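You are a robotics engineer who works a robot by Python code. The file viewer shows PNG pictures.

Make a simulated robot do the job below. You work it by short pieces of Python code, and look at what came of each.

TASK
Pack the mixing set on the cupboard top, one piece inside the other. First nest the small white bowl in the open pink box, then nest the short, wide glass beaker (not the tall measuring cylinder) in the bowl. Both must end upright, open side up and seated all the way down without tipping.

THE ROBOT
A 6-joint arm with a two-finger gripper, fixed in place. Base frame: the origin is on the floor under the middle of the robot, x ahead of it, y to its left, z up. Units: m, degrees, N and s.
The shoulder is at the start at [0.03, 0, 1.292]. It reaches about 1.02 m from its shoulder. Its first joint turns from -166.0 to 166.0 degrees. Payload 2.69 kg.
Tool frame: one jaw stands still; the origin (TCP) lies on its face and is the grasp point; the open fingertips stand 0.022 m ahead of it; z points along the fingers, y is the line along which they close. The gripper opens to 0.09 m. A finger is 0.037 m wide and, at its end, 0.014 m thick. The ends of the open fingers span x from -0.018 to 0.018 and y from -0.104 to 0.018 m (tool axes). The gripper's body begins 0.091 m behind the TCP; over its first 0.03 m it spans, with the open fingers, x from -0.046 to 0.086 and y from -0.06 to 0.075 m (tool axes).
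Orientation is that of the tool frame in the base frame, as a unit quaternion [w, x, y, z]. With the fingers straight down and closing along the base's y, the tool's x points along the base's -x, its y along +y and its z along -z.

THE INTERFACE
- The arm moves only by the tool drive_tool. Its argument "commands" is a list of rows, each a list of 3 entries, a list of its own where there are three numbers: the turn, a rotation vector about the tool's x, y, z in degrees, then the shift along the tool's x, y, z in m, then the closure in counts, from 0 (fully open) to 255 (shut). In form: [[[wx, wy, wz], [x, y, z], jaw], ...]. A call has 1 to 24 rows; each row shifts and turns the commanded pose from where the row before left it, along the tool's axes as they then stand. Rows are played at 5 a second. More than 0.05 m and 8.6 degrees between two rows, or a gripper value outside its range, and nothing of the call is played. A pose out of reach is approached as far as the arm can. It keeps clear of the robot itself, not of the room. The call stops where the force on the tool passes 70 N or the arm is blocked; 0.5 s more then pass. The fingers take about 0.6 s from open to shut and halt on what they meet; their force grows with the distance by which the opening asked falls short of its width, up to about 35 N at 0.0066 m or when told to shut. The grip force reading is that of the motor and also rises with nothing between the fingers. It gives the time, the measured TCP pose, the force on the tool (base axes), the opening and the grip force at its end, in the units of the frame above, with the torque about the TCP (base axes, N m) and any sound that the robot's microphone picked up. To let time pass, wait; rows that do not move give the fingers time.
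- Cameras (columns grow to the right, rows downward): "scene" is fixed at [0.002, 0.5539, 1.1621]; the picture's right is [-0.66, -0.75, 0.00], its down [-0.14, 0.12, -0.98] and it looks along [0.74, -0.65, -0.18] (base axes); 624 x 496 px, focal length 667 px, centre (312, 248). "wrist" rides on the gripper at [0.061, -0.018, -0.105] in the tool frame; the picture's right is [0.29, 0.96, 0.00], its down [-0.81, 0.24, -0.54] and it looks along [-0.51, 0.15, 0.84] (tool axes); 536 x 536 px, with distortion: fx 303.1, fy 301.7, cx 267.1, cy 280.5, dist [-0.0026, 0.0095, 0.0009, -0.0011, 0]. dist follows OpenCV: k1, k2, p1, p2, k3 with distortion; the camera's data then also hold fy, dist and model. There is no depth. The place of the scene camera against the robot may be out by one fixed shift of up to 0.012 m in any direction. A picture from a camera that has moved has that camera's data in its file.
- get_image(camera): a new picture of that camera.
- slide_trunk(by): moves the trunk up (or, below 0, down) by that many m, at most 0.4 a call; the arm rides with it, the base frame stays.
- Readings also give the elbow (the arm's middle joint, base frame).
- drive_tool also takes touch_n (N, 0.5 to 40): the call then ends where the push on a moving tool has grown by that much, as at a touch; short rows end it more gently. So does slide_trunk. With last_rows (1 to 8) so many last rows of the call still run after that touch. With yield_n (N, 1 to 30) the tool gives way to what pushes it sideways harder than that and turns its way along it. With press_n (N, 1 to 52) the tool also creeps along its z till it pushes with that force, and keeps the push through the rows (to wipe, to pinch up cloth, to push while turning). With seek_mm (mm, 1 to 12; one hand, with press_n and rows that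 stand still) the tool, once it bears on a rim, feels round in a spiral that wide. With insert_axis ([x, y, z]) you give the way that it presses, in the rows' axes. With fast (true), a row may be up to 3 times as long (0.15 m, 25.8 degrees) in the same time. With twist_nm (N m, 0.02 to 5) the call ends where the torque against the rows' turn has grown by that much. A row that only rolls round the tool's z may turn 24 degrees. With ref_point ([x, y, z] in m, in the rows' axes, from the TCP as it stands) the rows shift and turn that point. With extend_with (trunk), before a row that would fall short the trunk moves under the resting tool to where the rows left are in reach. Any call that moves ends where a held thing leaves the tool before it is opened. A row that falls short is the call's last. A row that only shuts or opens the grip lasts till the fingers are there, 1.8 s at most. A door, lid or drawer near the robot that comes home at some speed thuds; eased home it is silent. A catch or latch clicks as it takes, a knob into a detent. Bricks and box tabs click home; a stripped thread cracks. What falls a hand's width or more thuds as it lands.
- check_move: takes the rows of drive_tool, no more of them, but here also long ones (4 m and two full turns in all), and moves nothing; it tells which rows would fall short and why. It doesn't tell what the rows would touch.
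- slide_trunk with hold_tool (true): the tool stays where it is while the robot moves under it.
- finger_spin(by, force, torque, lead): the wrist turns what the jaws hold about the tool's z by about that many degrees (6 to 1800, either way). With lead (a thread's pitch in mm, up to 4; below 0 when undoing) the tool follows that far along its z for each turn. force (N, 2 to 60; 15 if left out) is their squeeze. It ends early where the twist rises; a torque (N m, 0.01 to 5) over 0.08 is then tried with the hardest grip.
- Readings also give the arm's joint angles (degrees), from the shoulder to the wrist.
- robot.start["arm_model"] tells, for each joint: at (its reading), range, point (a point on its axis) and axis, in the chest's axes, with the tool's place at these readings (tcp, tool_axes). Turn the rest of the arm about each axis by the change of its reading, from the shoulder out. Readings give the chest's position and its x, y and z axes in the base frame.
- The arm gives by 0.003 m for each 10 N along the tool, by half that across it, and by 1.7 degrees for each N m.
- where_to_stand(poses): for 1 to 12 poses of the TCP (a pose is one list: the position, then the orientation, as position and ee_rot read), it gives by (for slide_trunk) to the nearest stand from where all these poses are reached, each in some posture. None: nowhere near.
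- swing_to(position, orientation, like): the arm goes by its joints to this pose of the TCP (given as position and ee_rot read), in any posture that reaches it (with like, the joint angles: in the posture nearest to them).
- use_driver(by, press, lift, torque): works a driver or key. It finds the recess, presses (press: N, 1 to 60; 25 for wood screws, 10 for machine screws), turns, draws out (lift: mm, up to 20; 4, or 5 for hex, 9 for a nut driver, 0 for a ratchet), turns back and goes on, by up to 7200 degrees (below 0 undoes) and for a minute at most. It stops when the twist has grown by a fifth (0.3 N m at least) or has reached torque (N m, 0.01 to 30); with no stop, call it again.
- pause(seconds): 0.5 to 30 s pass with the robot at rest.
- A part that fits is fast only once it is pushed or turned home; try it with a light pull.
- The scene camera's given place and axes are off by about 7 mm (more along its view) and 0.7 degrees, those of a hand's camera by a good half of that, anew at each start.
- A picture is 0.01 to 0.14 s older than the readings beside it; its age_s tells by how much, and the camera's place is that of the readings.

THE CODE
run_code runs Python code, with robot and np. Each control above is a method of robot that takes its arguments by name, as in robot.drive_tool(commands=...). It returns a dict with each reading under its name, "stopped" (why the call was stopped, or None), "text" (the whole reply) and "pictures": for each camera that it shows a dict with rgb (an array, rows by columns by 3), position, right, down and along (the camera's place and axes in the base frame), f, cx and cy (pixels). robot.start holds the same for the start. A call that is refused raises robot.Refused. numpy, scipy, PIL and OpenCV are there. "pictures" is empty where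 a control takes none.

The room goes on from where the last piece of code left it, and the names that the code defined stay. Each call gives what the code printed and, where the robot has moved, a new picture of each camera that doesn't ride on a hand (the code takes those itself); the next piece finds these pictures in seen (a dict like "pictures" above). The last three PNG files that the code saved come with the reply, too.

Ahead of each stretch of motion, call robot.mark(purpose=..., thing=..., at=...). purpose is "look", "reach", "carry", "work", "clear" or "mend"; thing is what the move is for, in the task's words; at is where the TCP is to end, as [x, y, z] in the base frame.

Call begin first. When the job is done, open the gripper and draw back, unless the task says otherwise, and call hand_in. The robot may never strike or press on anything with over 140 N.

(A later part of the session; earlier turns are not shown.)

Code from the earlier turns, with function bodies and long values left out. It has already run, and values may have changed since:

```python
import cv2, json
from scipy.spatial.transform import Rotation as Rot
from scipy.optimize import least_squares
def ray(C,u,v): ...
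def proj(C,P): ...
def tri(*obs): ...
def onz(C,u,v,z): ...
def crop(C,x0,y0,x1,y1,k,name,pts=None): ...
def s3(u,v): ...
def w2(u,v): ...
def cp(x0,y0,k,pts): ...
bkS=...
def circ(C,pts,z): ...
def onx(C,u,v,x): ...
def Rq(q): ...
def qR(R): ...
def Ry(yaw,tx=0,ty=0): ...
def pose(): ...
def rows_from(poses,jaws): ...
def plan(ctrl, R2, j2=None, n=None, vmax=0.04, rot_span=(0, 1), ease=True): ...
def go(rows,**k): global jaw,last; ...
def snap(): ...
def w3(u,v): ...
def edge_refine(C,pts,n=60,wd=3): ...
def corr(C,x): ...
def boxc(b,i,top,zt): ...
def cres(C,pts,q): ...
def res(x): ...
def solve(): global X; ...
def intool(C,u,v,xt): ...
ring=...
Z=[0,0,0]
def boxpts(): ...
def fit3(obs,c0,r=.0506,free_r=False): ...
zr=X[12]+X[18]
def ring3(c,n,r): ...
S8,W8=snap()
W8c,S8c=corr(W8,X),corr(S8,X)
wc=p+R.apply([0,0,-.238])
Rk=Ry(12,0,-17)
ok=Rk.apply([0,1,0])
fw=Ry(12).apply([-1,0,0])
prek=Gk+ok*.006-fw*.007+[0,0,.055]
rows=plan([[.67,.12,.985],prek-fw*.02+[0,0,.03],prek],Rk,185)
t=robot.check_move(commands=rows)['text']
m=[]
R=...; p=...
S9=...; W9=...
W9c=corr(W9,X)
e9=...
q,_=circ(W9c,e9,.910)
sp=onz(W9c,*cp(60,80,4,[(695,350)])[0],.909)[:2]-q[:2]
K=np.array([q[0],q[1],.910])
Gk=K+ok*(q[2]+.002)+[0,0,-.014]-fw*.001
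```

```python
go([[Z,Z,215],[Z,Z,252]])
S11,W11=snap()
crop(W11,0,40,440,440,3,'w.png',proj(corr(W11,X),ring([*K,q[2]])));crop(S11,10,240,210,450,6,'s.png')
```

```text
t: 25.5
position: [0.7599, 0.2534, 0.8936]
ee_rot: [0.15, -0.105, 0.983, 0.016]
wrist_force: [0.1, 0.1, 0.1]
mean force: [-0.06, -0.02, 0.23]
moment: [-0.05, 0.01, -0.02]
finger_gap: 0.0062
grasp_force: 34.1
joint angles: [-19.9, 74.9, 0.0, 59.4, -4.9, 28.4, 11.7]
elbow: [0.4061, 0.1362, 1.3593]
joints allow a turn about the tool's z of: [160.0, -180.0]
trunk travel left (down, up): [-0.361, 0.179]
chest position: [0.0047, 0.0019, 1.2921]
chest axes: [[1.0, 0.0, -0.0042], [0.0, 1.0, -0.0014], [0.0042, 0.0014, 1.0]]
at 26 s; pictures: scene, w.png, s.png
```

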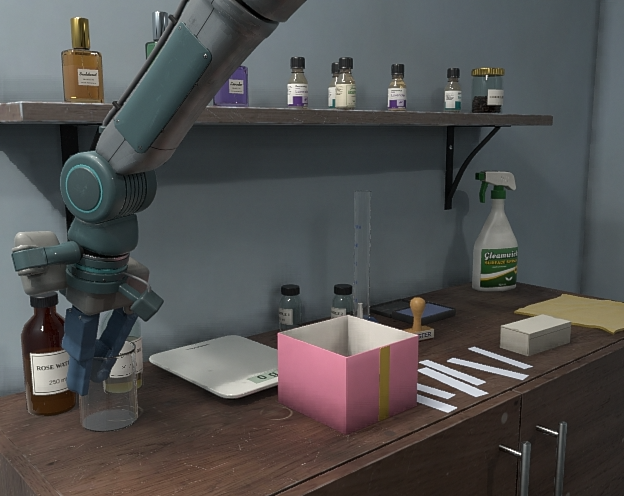

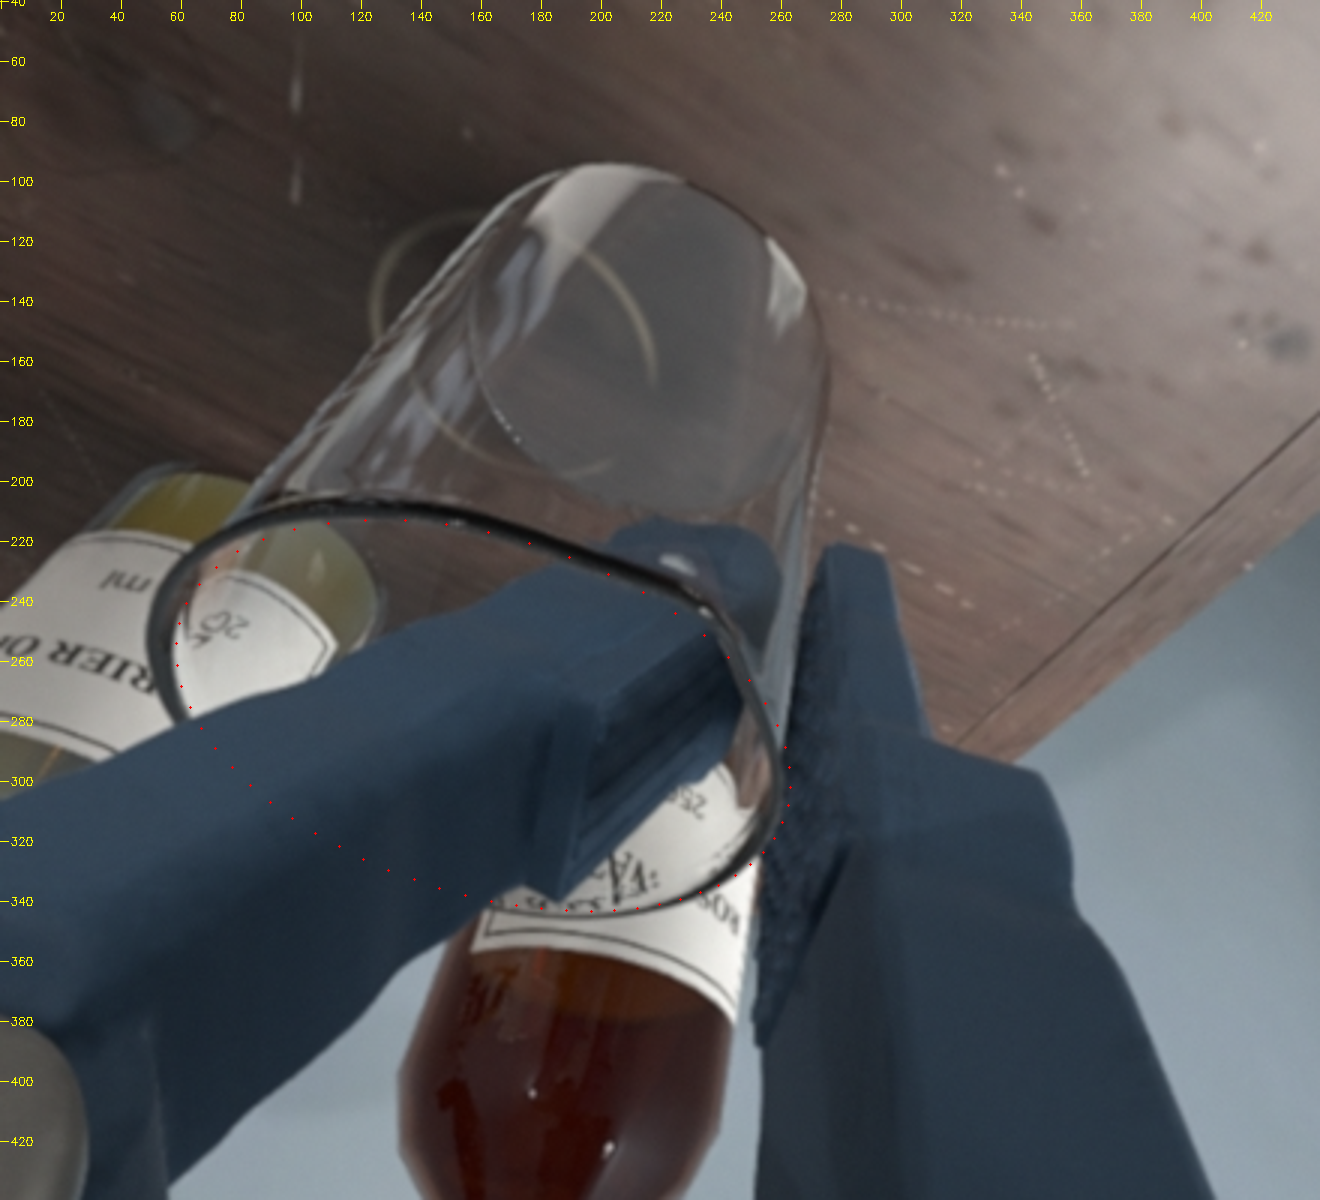

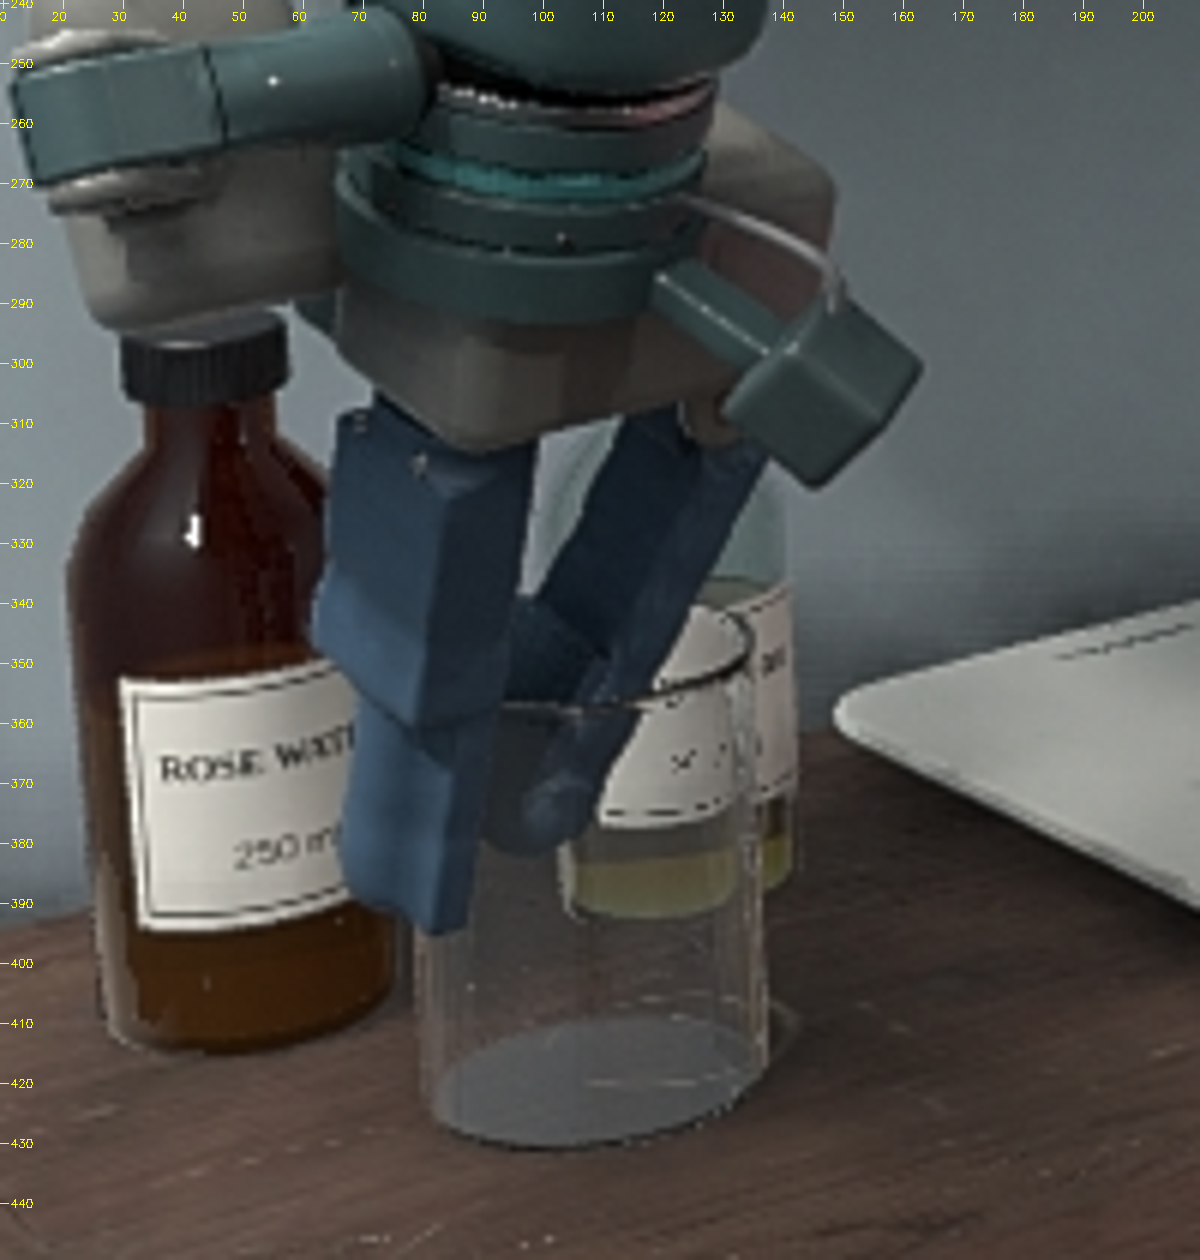

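```python
p,R=pose();Rh=R
Bc=np.array([.6005,-.0462]);Pk=np.r_[Bc+ok[:2]*.035,.909]
rows=plan([[.748,.252,.98],[.65,.24,1.04],[Pk[0],.06,1.05],[Pk[0],Pk[1],1.012]],Rh,252,vmax=.036)
t=robot.check_move(commands=rows)['text'];print(len(rows),t,Pk)
m=[]
for r in rows:p=p+R.apply(r[1]);R=R*Rot.from_rotvec(r[0],degrees=True);m.append(np.r_[p,p+R.apply([0,0,-.238])])
m=np.array(m);print(m)
assert 'every row' in t and m[m[:,1]<.125,2].min()>1.008
robot.mark(purpose='carry',thing='short, wide glass beaker',at=Pk.tolist())
go(rows);S12,W12=snap()
crop(W12,0,0,400,400,4,'w.png',proj(corr(W12,X),np.r_[boxpts(),ring([*Bc,.8615,.0506])]));crop(S12,270,190,430,370,8,'s.png')
```

```text
17 every row is in reach [ 0.5932 -0.012   0.909 ]
[[ 0.7593  0.2533  0.8975  0.6899  0.2383  1.1247]
 [ 0.7569  0.253   0.9085  0.6875  0.238   1.1356]
 [ 0.7511  0.2518  0.925   0.6817  0.2368  1.1522]
 [ 0.7407  0.2484  0.9451  0.6713  0.2335  1.1723]
 [ 0.7253  0.2411  0.9663  0.6559  0.2261  1.1935]
 [ 0.7061  0.2281  0.9862  0.6367  0.2131  1.2134]
 [ 0.6852  0.2089  1.0031  0.6158  0.1939  1.2303]
 [ 0.6646  0.1844  1.0161  0.5952  0.1694  1.2432]
 [ 0.646   0.1562  1.025   0.5766  0.1412  1.2521]
 [ 0.63    0.126   1.0301  0.5606  0.1111  1.2573]
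 [ 0.617   0.0957  1.032   0.5476  0.0807  1.2592]
 [ 0.6071  0.0667  1.0311  0.5378  0.0517  1.2583]
 [ 0.6002  0.0405  1.028   0.5308  0.0255  1.2552]
 [ 0.5959  0.0185  1.0234  0.5266  0.0035  1.2505]
 [ 0.5939  0.0019  1.0181  0.5245 -0.0131  1.2453]
 [ 0.5933 -0.0084  1.0138  0.5239 -0.0234  1.2409]
 [ 0.5932 -0.012   1.012   0.5238 -0.0269  1.2392]]
t: 29.4
position: [0.5939, -0.0113, 1.0168]
ee_rot: [0.146, -0.105, 0.984, 0.018]
wrist_force: [0.1, -0.1, 0.0]
moment: [0.05, 0.0, 0.03]
finger_gap: 0.0062
grasp_force: 33.9
joint angles: [3.1, 41.6, 0.0, 113.3, 28.5, 9.8, -42.7]
elbow: [0.3304, -0.0152, 1.5696]
joints allow a turn about the tool's z of: [220.0, -130.0]
trunk travel left (down, up): [-0.361, 0.179]
chest position: [0.0039, -0.0012, 1.2916]
chest axes: [[1.0, 0.0, -0.0034], [0.0, 1.0, 0.0001], [0.0034, -0.0001, 1.0]]
at 29 s; pictures: scene, w.png, s.png
```

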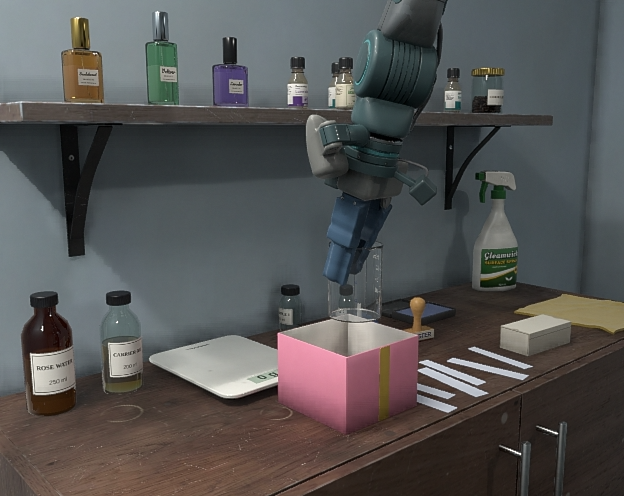

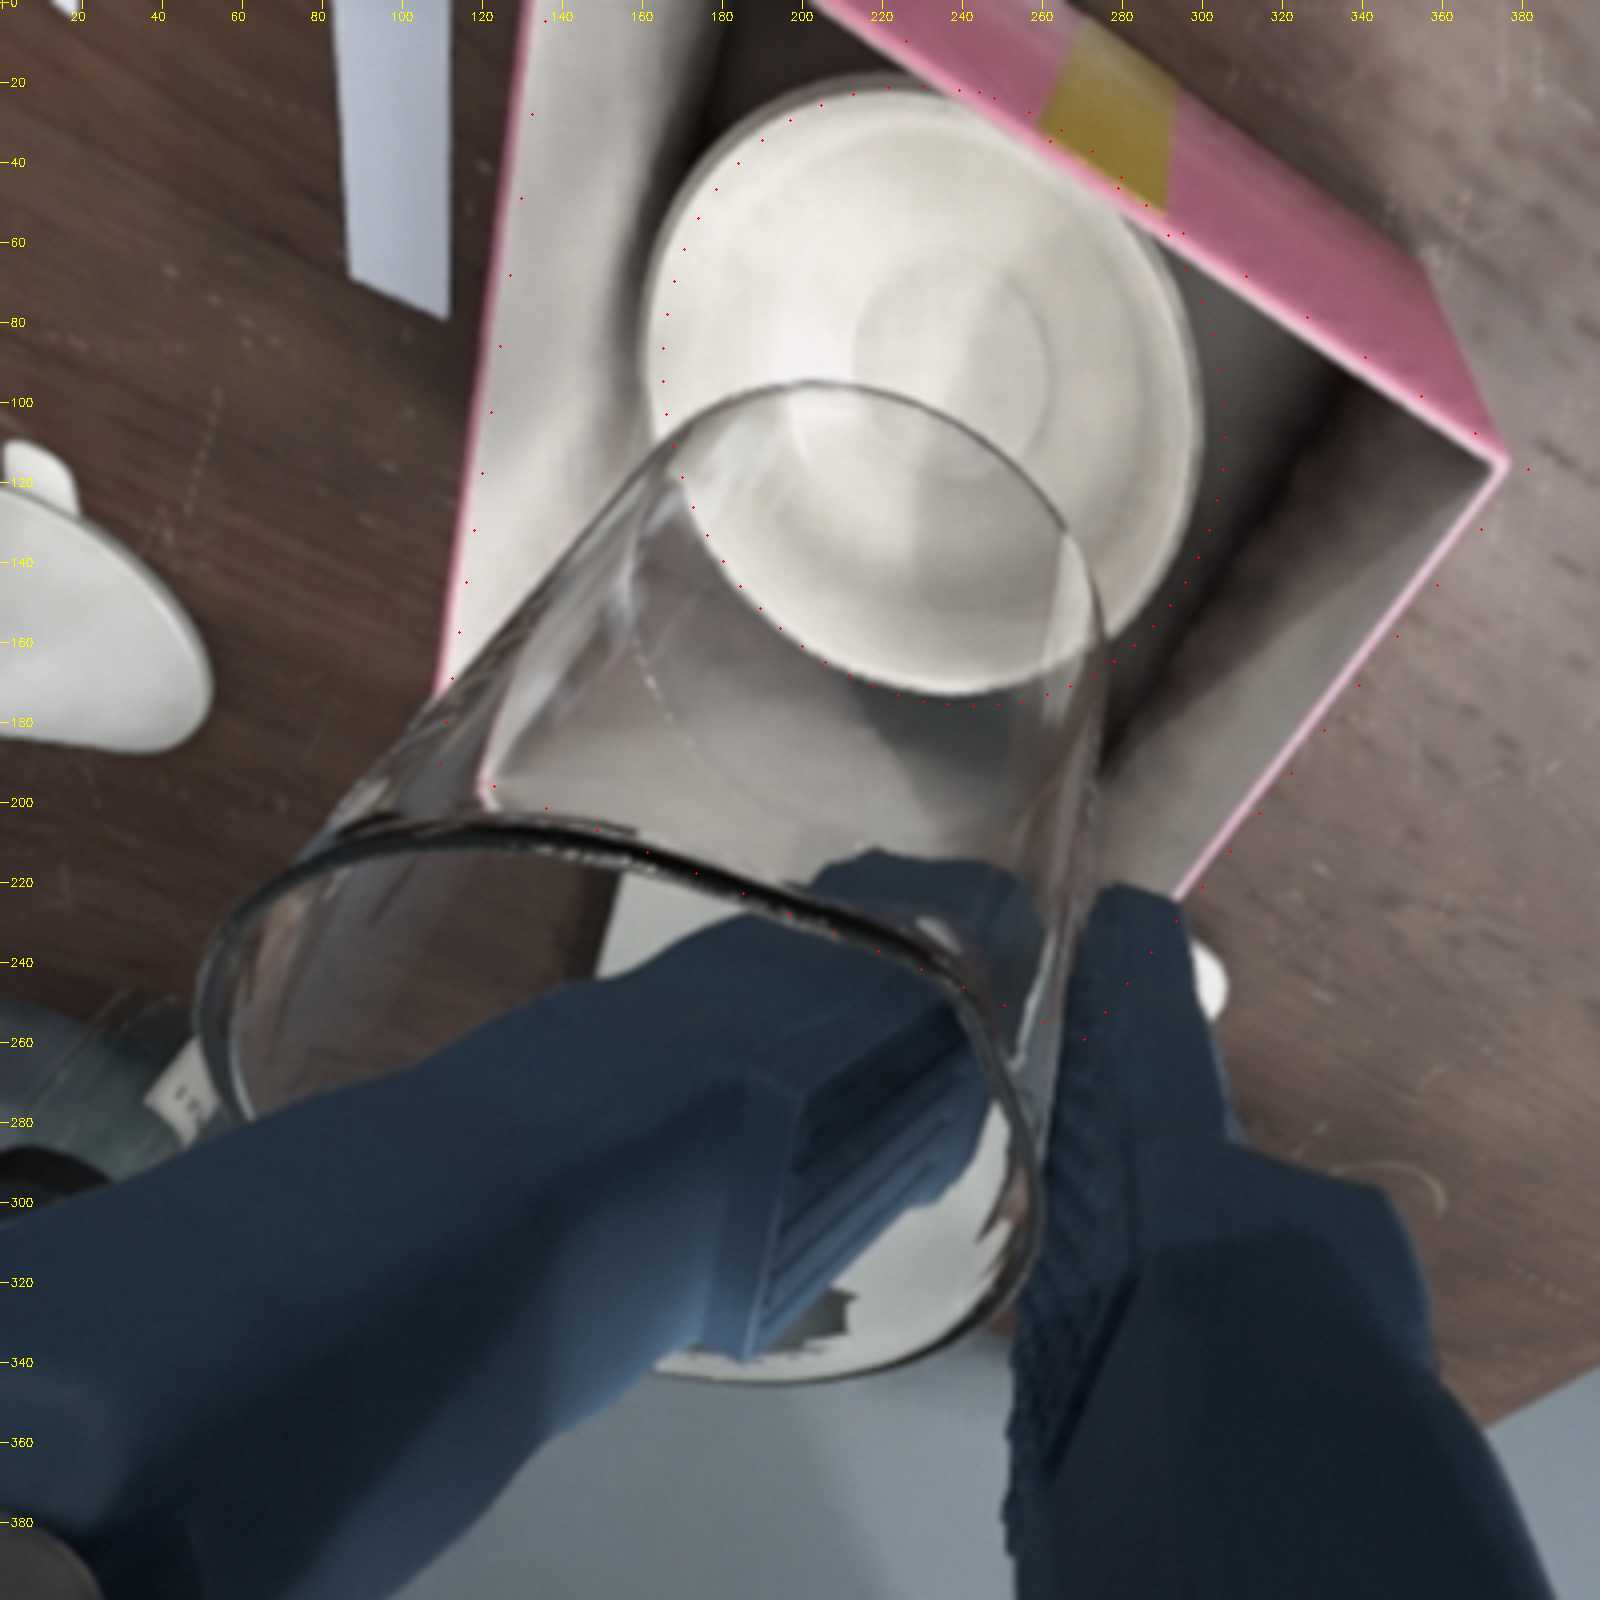

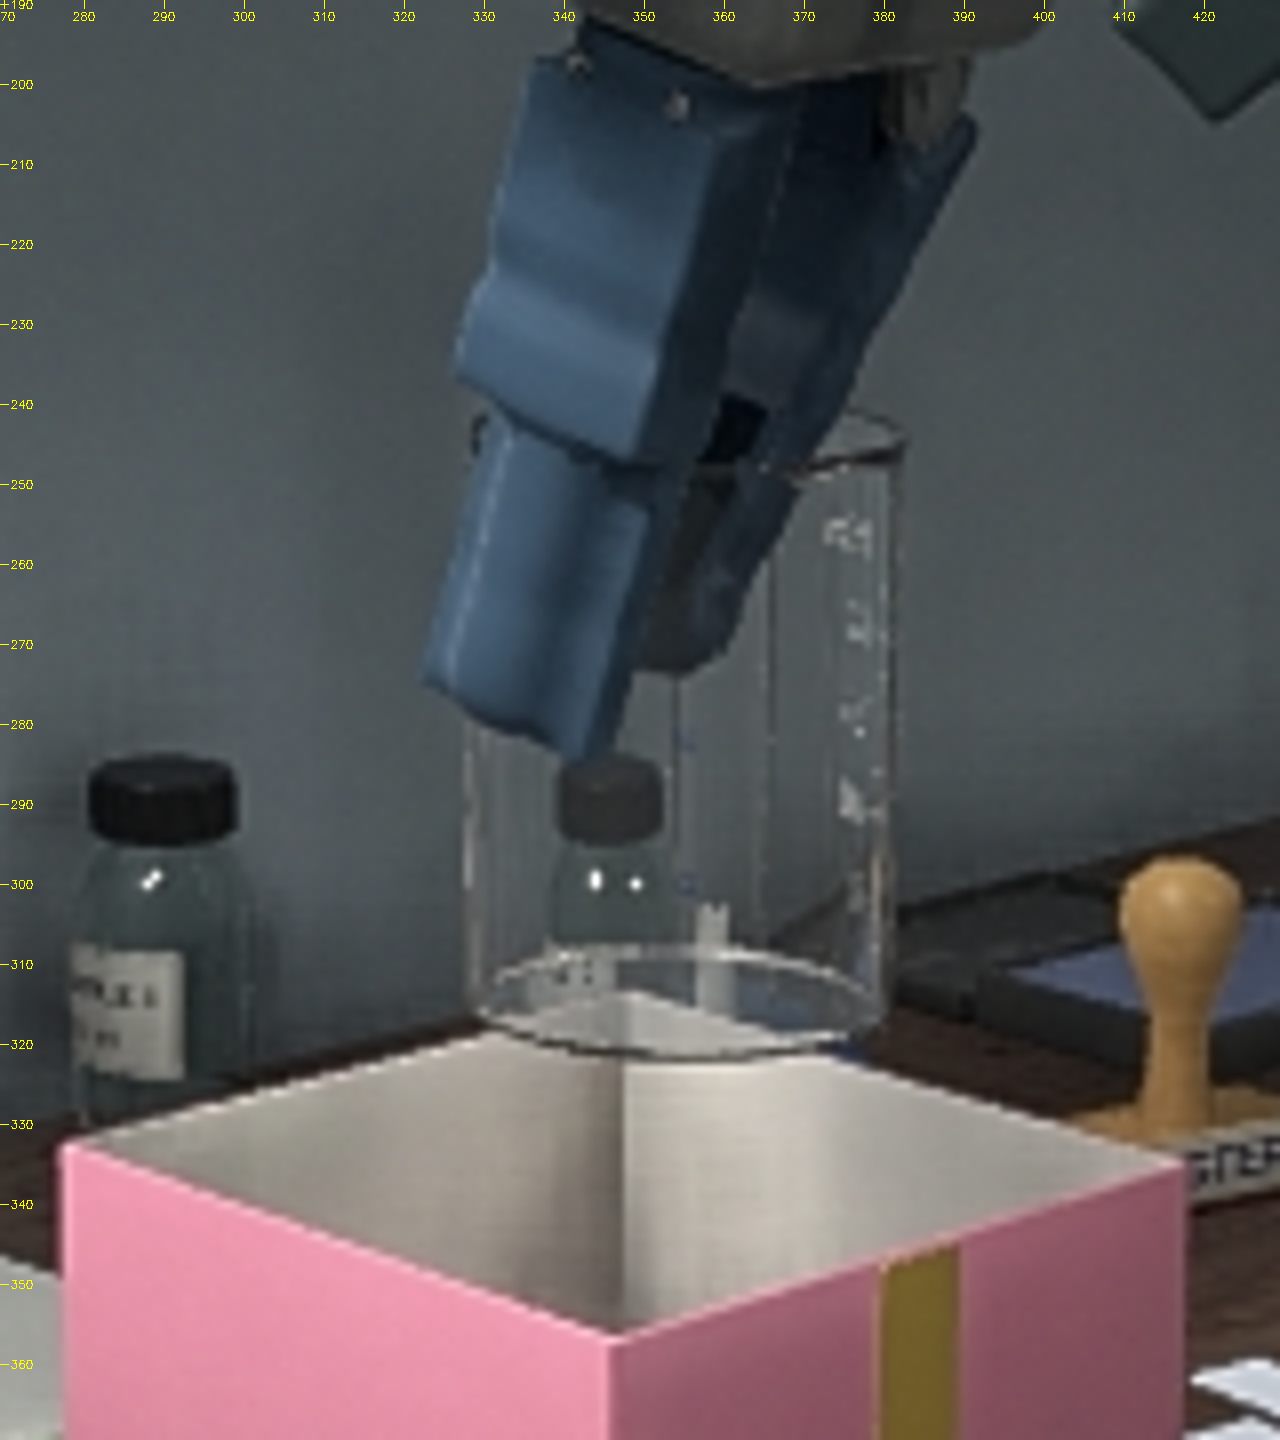

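```python
W12c,S12c=corr(W12,X),corr(S12,X)
f4=lambda P:cp(0,0,4,P)
bo=f4([(650,440),(641,350),(655,240),(700,155),(780,95),(880,73),(1170,270),(1196,350),(1202,440),(1185,530),(1140,610),(950,694),(850,672),(760,615)])
rimW=f4([(240,1105),(213,1030),(220,950),(270,890),(360,848),(480,829),(600,840),(720,875),(1034,1200),(1028,1260),(985,1325),(900,1368),(780,1383),(680,1375)])
botW=f4([(700,415),(760,389),(820,382),(900,396),(980,438),(1040,494),(1085,560)])
botS=cp(270,190,8,[(470,1005),(520,1035),(600,1051),(680,1056),(760,1053),(840,1037),(886,1008)])
rimS=cp(270,190,8,[(475,438),(904,445),(860,462),(800,470),(870,420)])
def fitcyl(obs,c0):
    def f(q):
        q=q-1;n=np.array([q[3],q[4],1]);n/=np.linalg.norm(n);a=np.cross([0,1,0],n);a/=np.linalg.norm(a);b=np.cross(n,a)
        t=np.linspace(0,2*np.pi,1200);E=np.cos(t)[:,None]*a+np.sin(t)[:,None]*b;o=[(q[5]-.091)/.002,(q[6]-.034)/.001,(q[7]-.035)/.0005]
        for C,top,pts in obs:
            P=q[:3]+q[7]*E if top else q[:3]-n*q[5]+q[6]*E
            U=proj(C,P).astype(np.float32);o+=[cv2.pointPolygonTest(U,(float(p[0]),float(p[1])),True) for p in pts]
        return o
    s=least_squares(f,np.r_[c0,0,0,.091,.034,.035]+1,diff_step=1e-4,loss='soft_l1');q=s.x-1;n=np.array([q[3],q[4],1]);n/=np.linalg.norm(n)
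    return q[:3],q[:3]-n*q[5],n,q[5:],np.std(s.fun)
print('W',fitcyl([(W12c,1,rimW),(W12c,0,botW)],[.6,-.046,1.033]))
print('W+S',fitcyl([(W12c,1,rimW),(W12c,0,botW),(S12c,1,rimS),(S12c,0,botS)],[.6,-.046,1.033]))
for z in(.858,.8615):print(circ(W12c,bo,z))
print(fit3([(W12c,bo)],[.6,-.047,.861]))
print('box corners',[onz(W12c,*p,zr) for p in f4([(1511,462),(478,797)])])
print('vertical in S',proj(S12c,[[.6,-.046,1.033],[.6,-.046,.942]]))
```

```text
W (array([ 0.6004, -0.0488,  1.034 ]), array([ 0.6014, -0.0465,  0.942 ]), array([-0.0111, -0.0249,  0.9996]), array([0.092 , 0.0352, 0.0345]), np.float64(0.7055800799575181))
W+S (array([ 0.6018, -0.0487,  1.0329]), array([ 0.6027, -0.0464,  0.9399]), array([-0.0095, -0.0248,  0.9996]), array([0.0931, 0.0357, 0.0351]), np.float64(0.6944038203896705))
(array([ 0.6018, -0.0506,  0.0511]), np.float64(0.00028708262546998307))
(array([ 0.6004, -0.0506,  0.0504]), np.float64(0.0002828988165195123))
(array([ 0.6008, -0.0506,  0.8618]), array([ 0.0338, -0.0011,  0.9994]), np.float64(0.3151628584156424))
box corners [array([0.5428, 0.0227, 0.9127]), array([ 0.6781, -0.0985,  0.9127])]
vertical in S [[355.9446 243.835 ]
 [355.172  312.7764]]
at 29 s; pictures: none, as the robot has not moved
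```

```python
top,bot,n,_,_=fitcyl([(W12c,1,rimW),(W12c,0,botW)],[.6,-.046,1.033])
p,R=pose();bot_t=R.inv().apply(bot-p);n_t=R.inv().apply(n)
Rn=Rot.from_rotvec(np.cross(n,[0,0,1])*.6)*R
T=np.array([.6005,-.0485,.848])-Rn.apply(bot_t);print(T)
rows=plan([T],Rn,252,n=8);t=robot.check_move(commands=rows)['text'];print(t)
robot.mark(purpose='carry',thing='short, wide glass beaker',at=[T[0],T[1],.908])
go(rows);S13,W13=snap()
crop(W13,100,0,360,260,6,'w.png',proj(corr(W13,X),np.r_[boxpts(),ring([.6005,-.0485,.8615,.0506])]));crop(S13,270,250,430,400,8,'s.png')
```

```text
[ 0.5935 -0.0122  0.9223]
every row is in reach
t: 31.6
position: [0.5962, -0.0119, 0.9206]
ee_rot: [0.14, -0.106, 0.984, 0.01]
wrist_force: [0.1, 0.1, -0.5]
moment: [0.04, 0.0, -0.01]
finger_gap: 0.0062
grasp_force: 34.1
joint angles: [2.7, 53.8, 0.0, 109.4, 77.5, 3.6, -92.0]
elbow: [0.3808, -0.0183, 1.4972]
joints allow a turn about the tool's z of: [290.0, -90.0]
trunk travel left (down, up): [-0.361, 0.179]
chest position: [0.0041, -0.0011, 1.2917]
chest axes: [[1.0, 0.0, -0.0036], [0.0, 1.0, 0.0001], [0.0036, -0.0001, 1.0]]
at 32 s; pictures: scene, w.png, s.png
```

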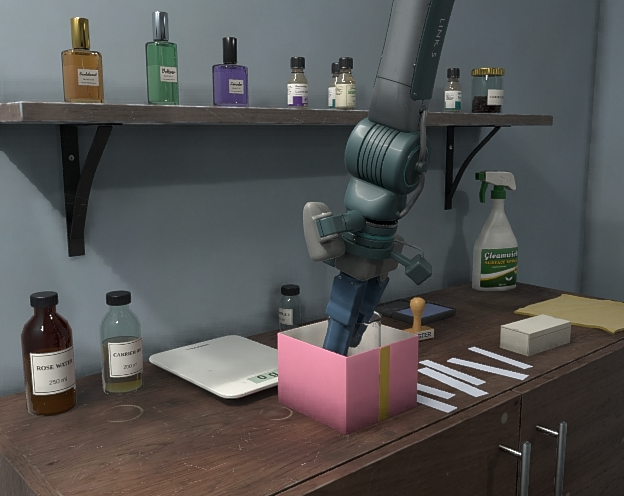

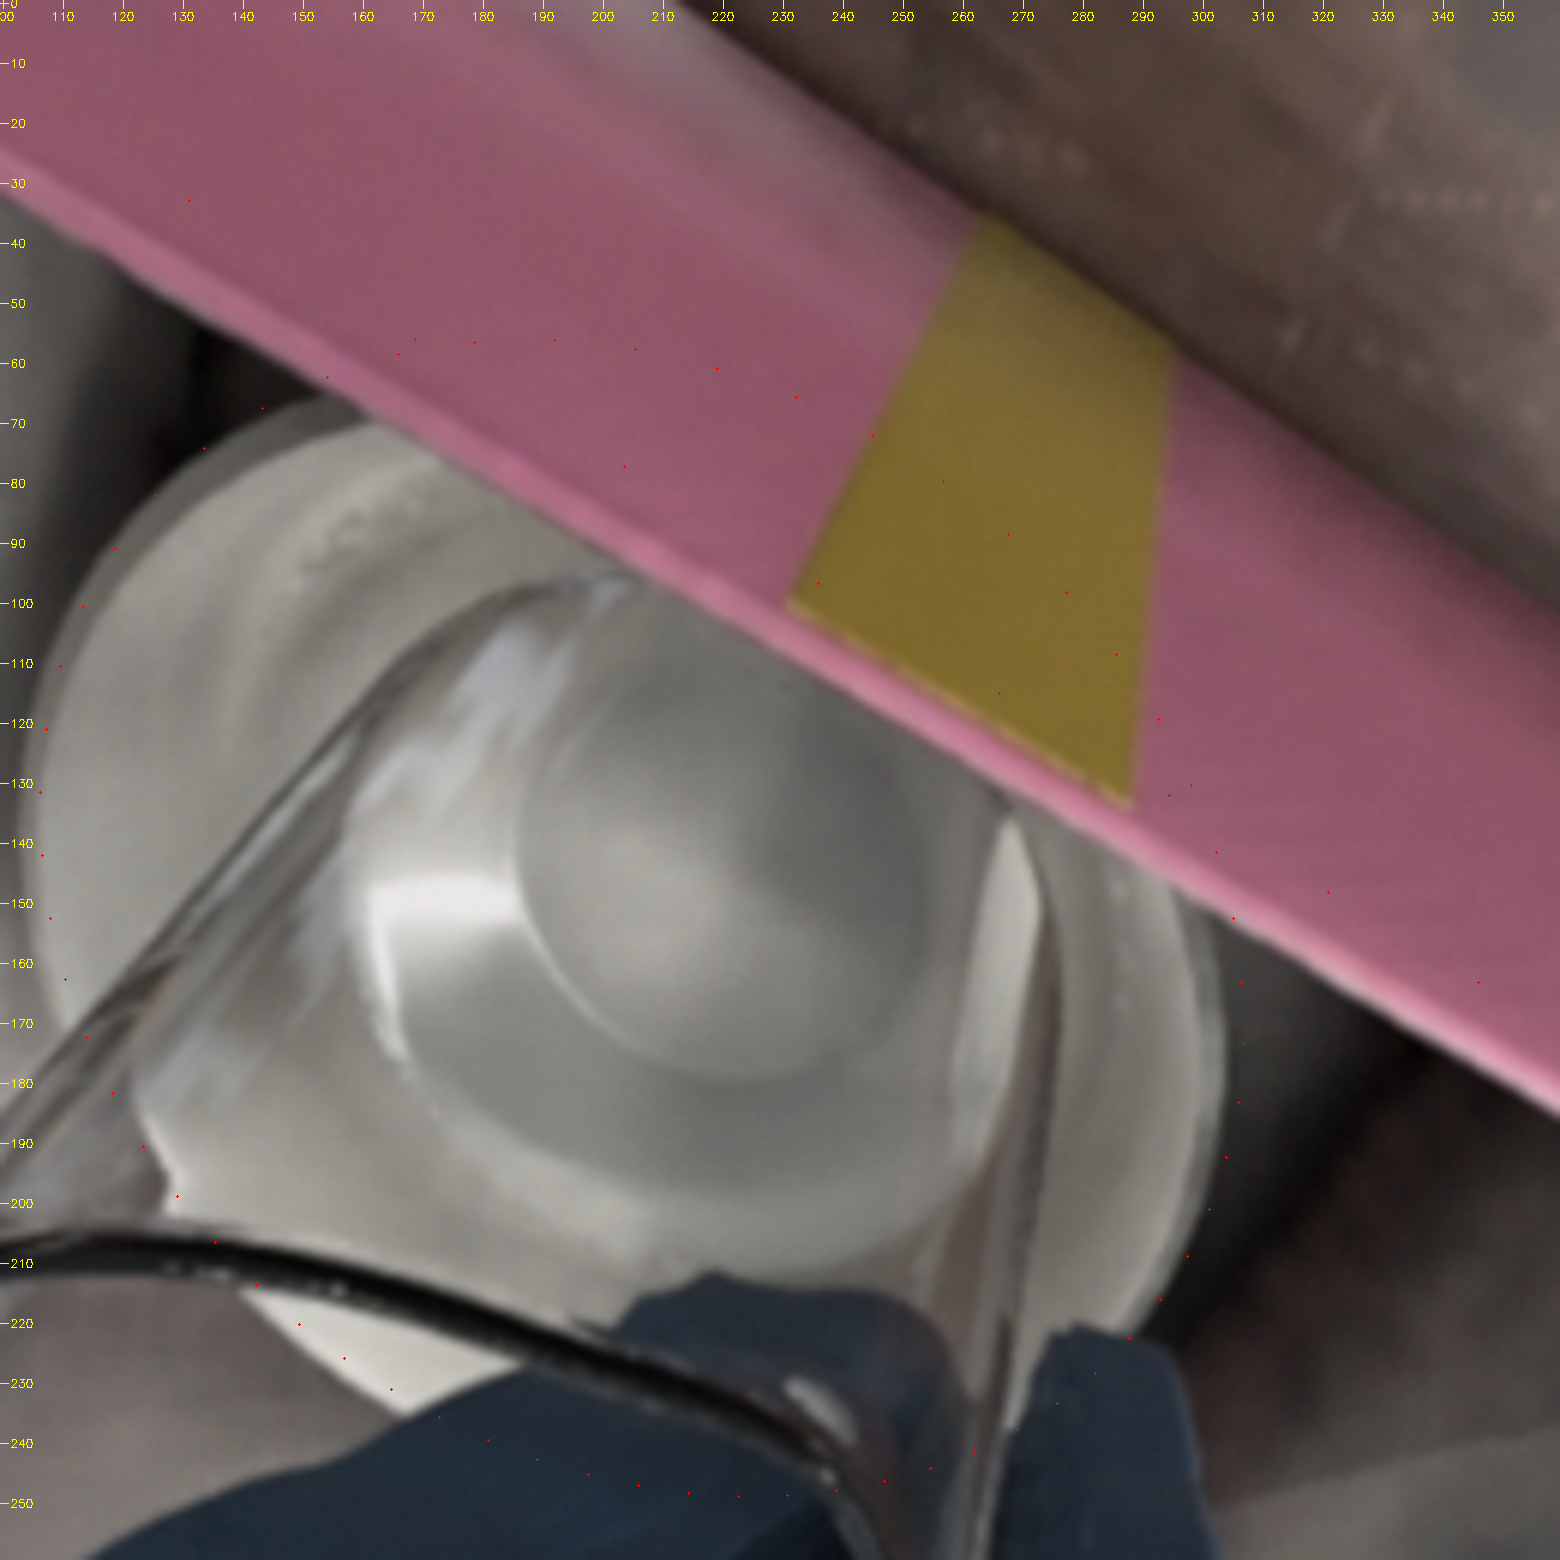

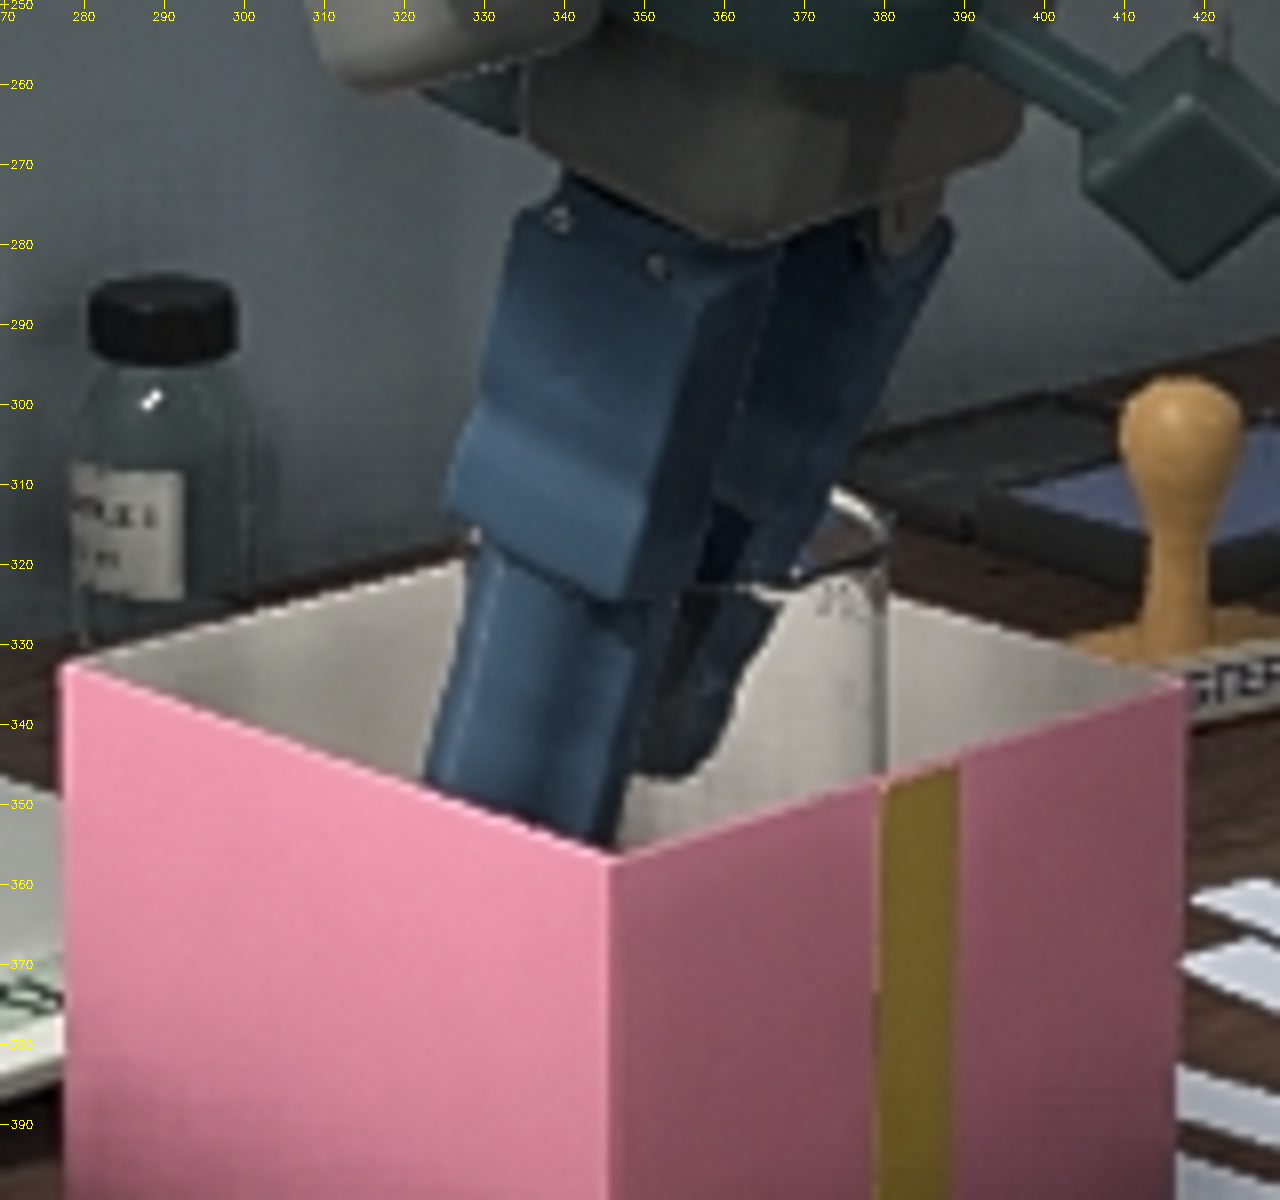

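```python
W13c=corr(W13,X)
bo=cp(100,0,6,[(320,397),(220,446),(130,525),(68,620),(30,730),(16,850),(28,970),(1212,925),(1226,1040),(1217,1160),(1185,1255),(1145,1320)])
fl=cp(100,0,6,[(540,730),(518,830),(530,925),(580,1005),(660,1060),(740,1076),(820,1058),(890,1005),(930,900)])
for z in(.858,.8615,.864):print(z,circ(W13c,bo,z))
for z in(.822,.826):print(z,circ(W13c,fl,z))
p,R=pose();print(p+R.apply(bot_t),R.apply(n_t))
print(fitcyl([(W13c,1,rimW),(W13c,0,botW)],[.6,-.046,.938]))
```

```text
0.858 (array([ 0.606 , -0.0491,  0.0528]), np.float64(0.00019618468858667945))
0.8615 (array([ 0.6038, -0.0491,  0.0515]), np.float64(0.0001915260184875309))
0.864 (array([ 0.6022, -0.0491,  0.0506]), np.float64(0.00018819839698813143))
0.822 (array([ 0.6035, -0.0491,  0.0212]), np.float64(0.0003946670725993702))
0.826 (array([ 0.6015, -0.0491,  0.0207]), np.float64(0.000386058866007498))
[ 0.6029 -0.0484  0.8464] [-0.001  -0.0076  1.    ]
(array([ 0.6021, -0.0477,  0.9403]), array([ 0.6022, -0.0471,  0.8483]), array([-0.0011, -0.0068,  1.    ]), array([0.092 , 0.0352, 0.0345]), np.float64(0.7073716345648633))
at 32 s; pictures: none, as the robot has not moved
```

```python
p,R=pose()
go(plan([p+[-.0002,-.0018,-.005],p+[-.0003,-.0018,-.022]],R,252,n=8,ease=False),touch_n=4)
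S14,W14=snap()
crop(W14,80,20,340,280,6,'w.png');crop(S14,270,250,430,400,8,'s.png')
```

```text
t: 33.1
position: [0.5946, -0.0147, 0.9132]
ee_rot: [0.141, -0.105, 0.984, 0.01]
wrist_force: [0.3, -0.1, -0.8]
moment: [0.01, -0.01, 0.03]
finger_gap: 0.0062
grasp_force: 33.7
joint angles: [3.0, 54.8, 0.0, 109.1, 91.3, 3.7, -106.1]
elbow: [0.384, -0.0177, 1.4943]
joints allow a turn about the tool's z of: [290.0, -80.0]
trunk travel left (down, up): [-0.361, 0.179]
chest position: [0.0041, -0.0011, 1.2916]
chest axes: [[1.0, 0.0, -0.0036], [0.0, 1.0, 0.0001], [0.0036, -0.0001, 1.0]]
stopped in row 5: the force on the tool changed by as much as was asked; the commanded pose now lies on the row's line, as far along as the tool got
at 33 s; pictures: scene, w.png, s.png
```

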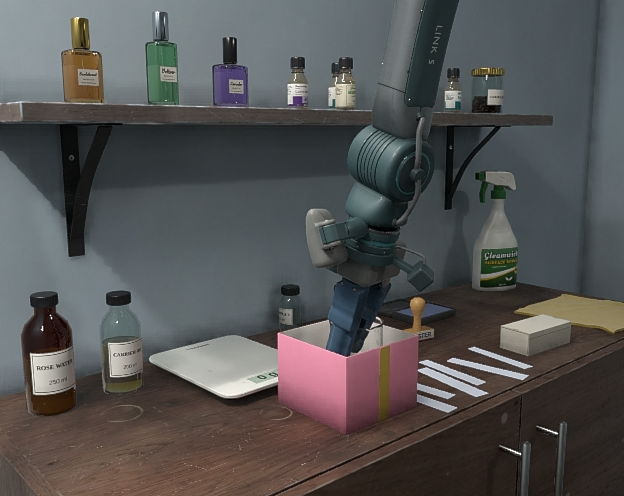

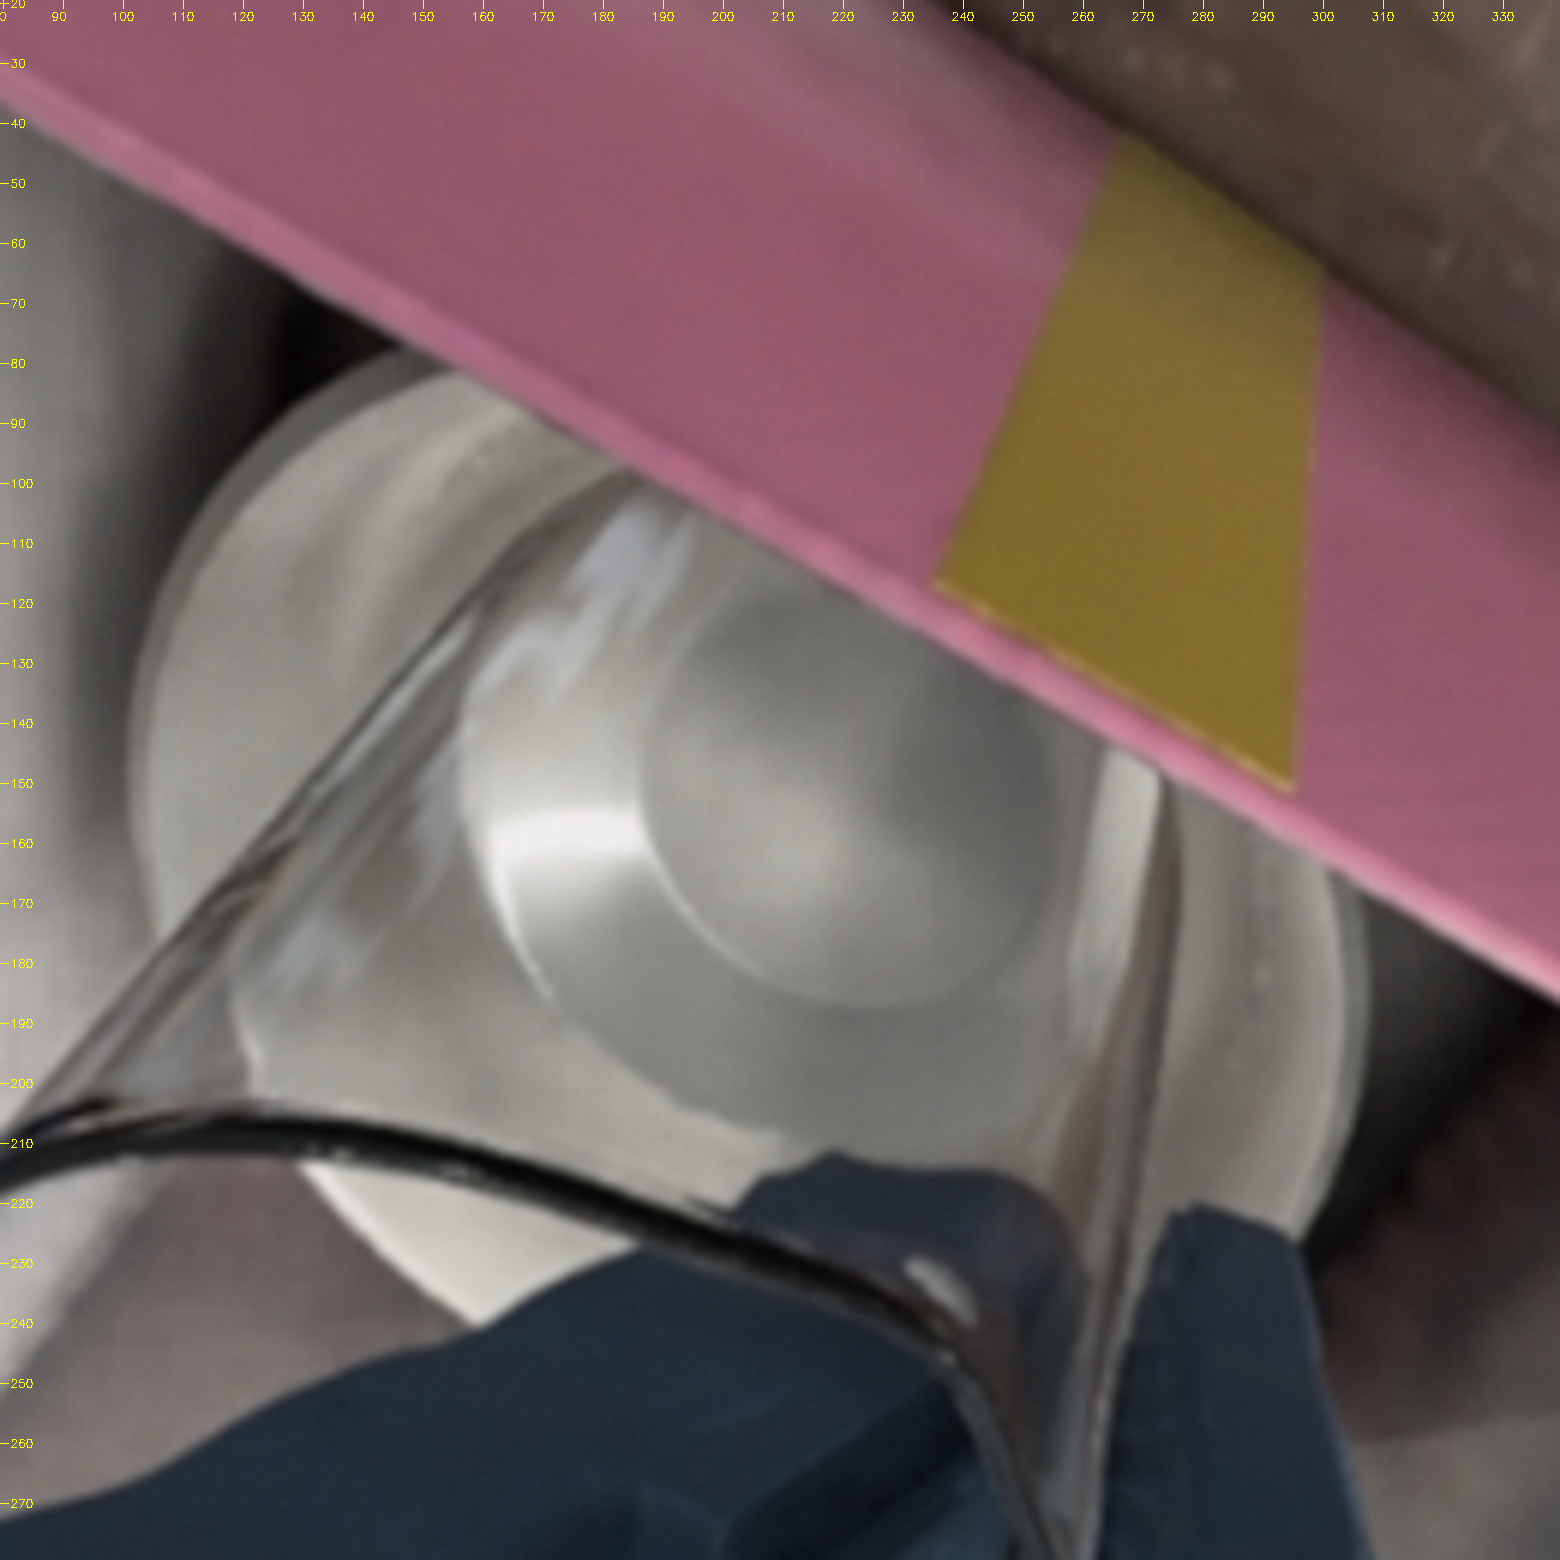

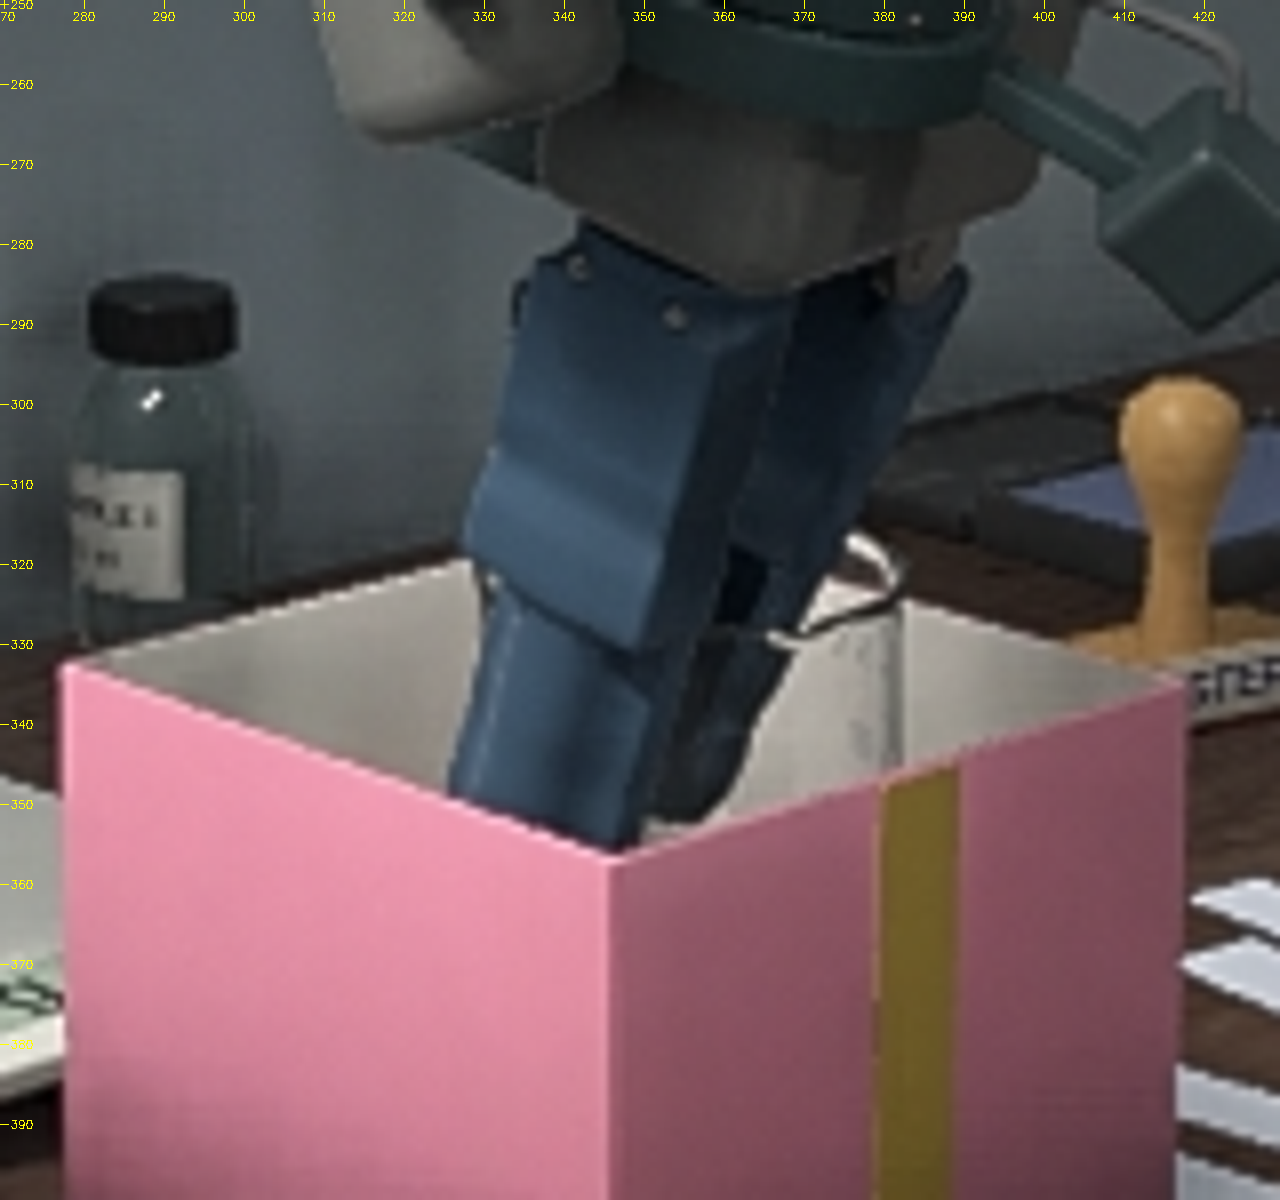

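```python
W14c=corr(W14,X)
bo=cp(80,20,6,[(398,348),(300,405),(215,490),(158,590),(131,700),(128,800),(141,920),(1362,895),(1369,1000),(1359,1100),(1332,1185),(1302,1238)])
fl=cp(80,20,6,[(740,598),(672,650),(640,750),(650,840),(700,925),(780,985),(870,1006),(950,991),(1020,940),(1060,830)])
for z in(.8615,.864):print(z,circ(W14c,bo,z))
for z in(.826,.829):print(z,circ(W14c,fl,z))
print(fitcyl([(W14c,1,rimW),(W14c,0,botW)],[.6,-.048,.931]))
```

```text
0.8615 (array([ 0.603 , -0.0487,  0.051 ]), np.float64(0.00015288732645945836))
0.864 (array([ 0.6013, -0.0488,  0.0501]), np.float64(0.00015005162268125118))
0.826 (array([ 0.601 , -0.0485,  0.0206]), np.float64(0.00020789781685914504))
0.829 (array([ 0.5994, -0.0486,  0.0202]), np.float64(0.0002042352327176625))
(array([ 0.6018, -0.0498,  0.9314]), array([ 0.6021, -0.0491,  0.8393]), array([-0.0029, -0.008 ,  1.    ]), array([0.092 , 0.0352, 0.0345]), np.float64(0.7085410133398549))
at 33 s; pictures: none, as the robot has not moved
```

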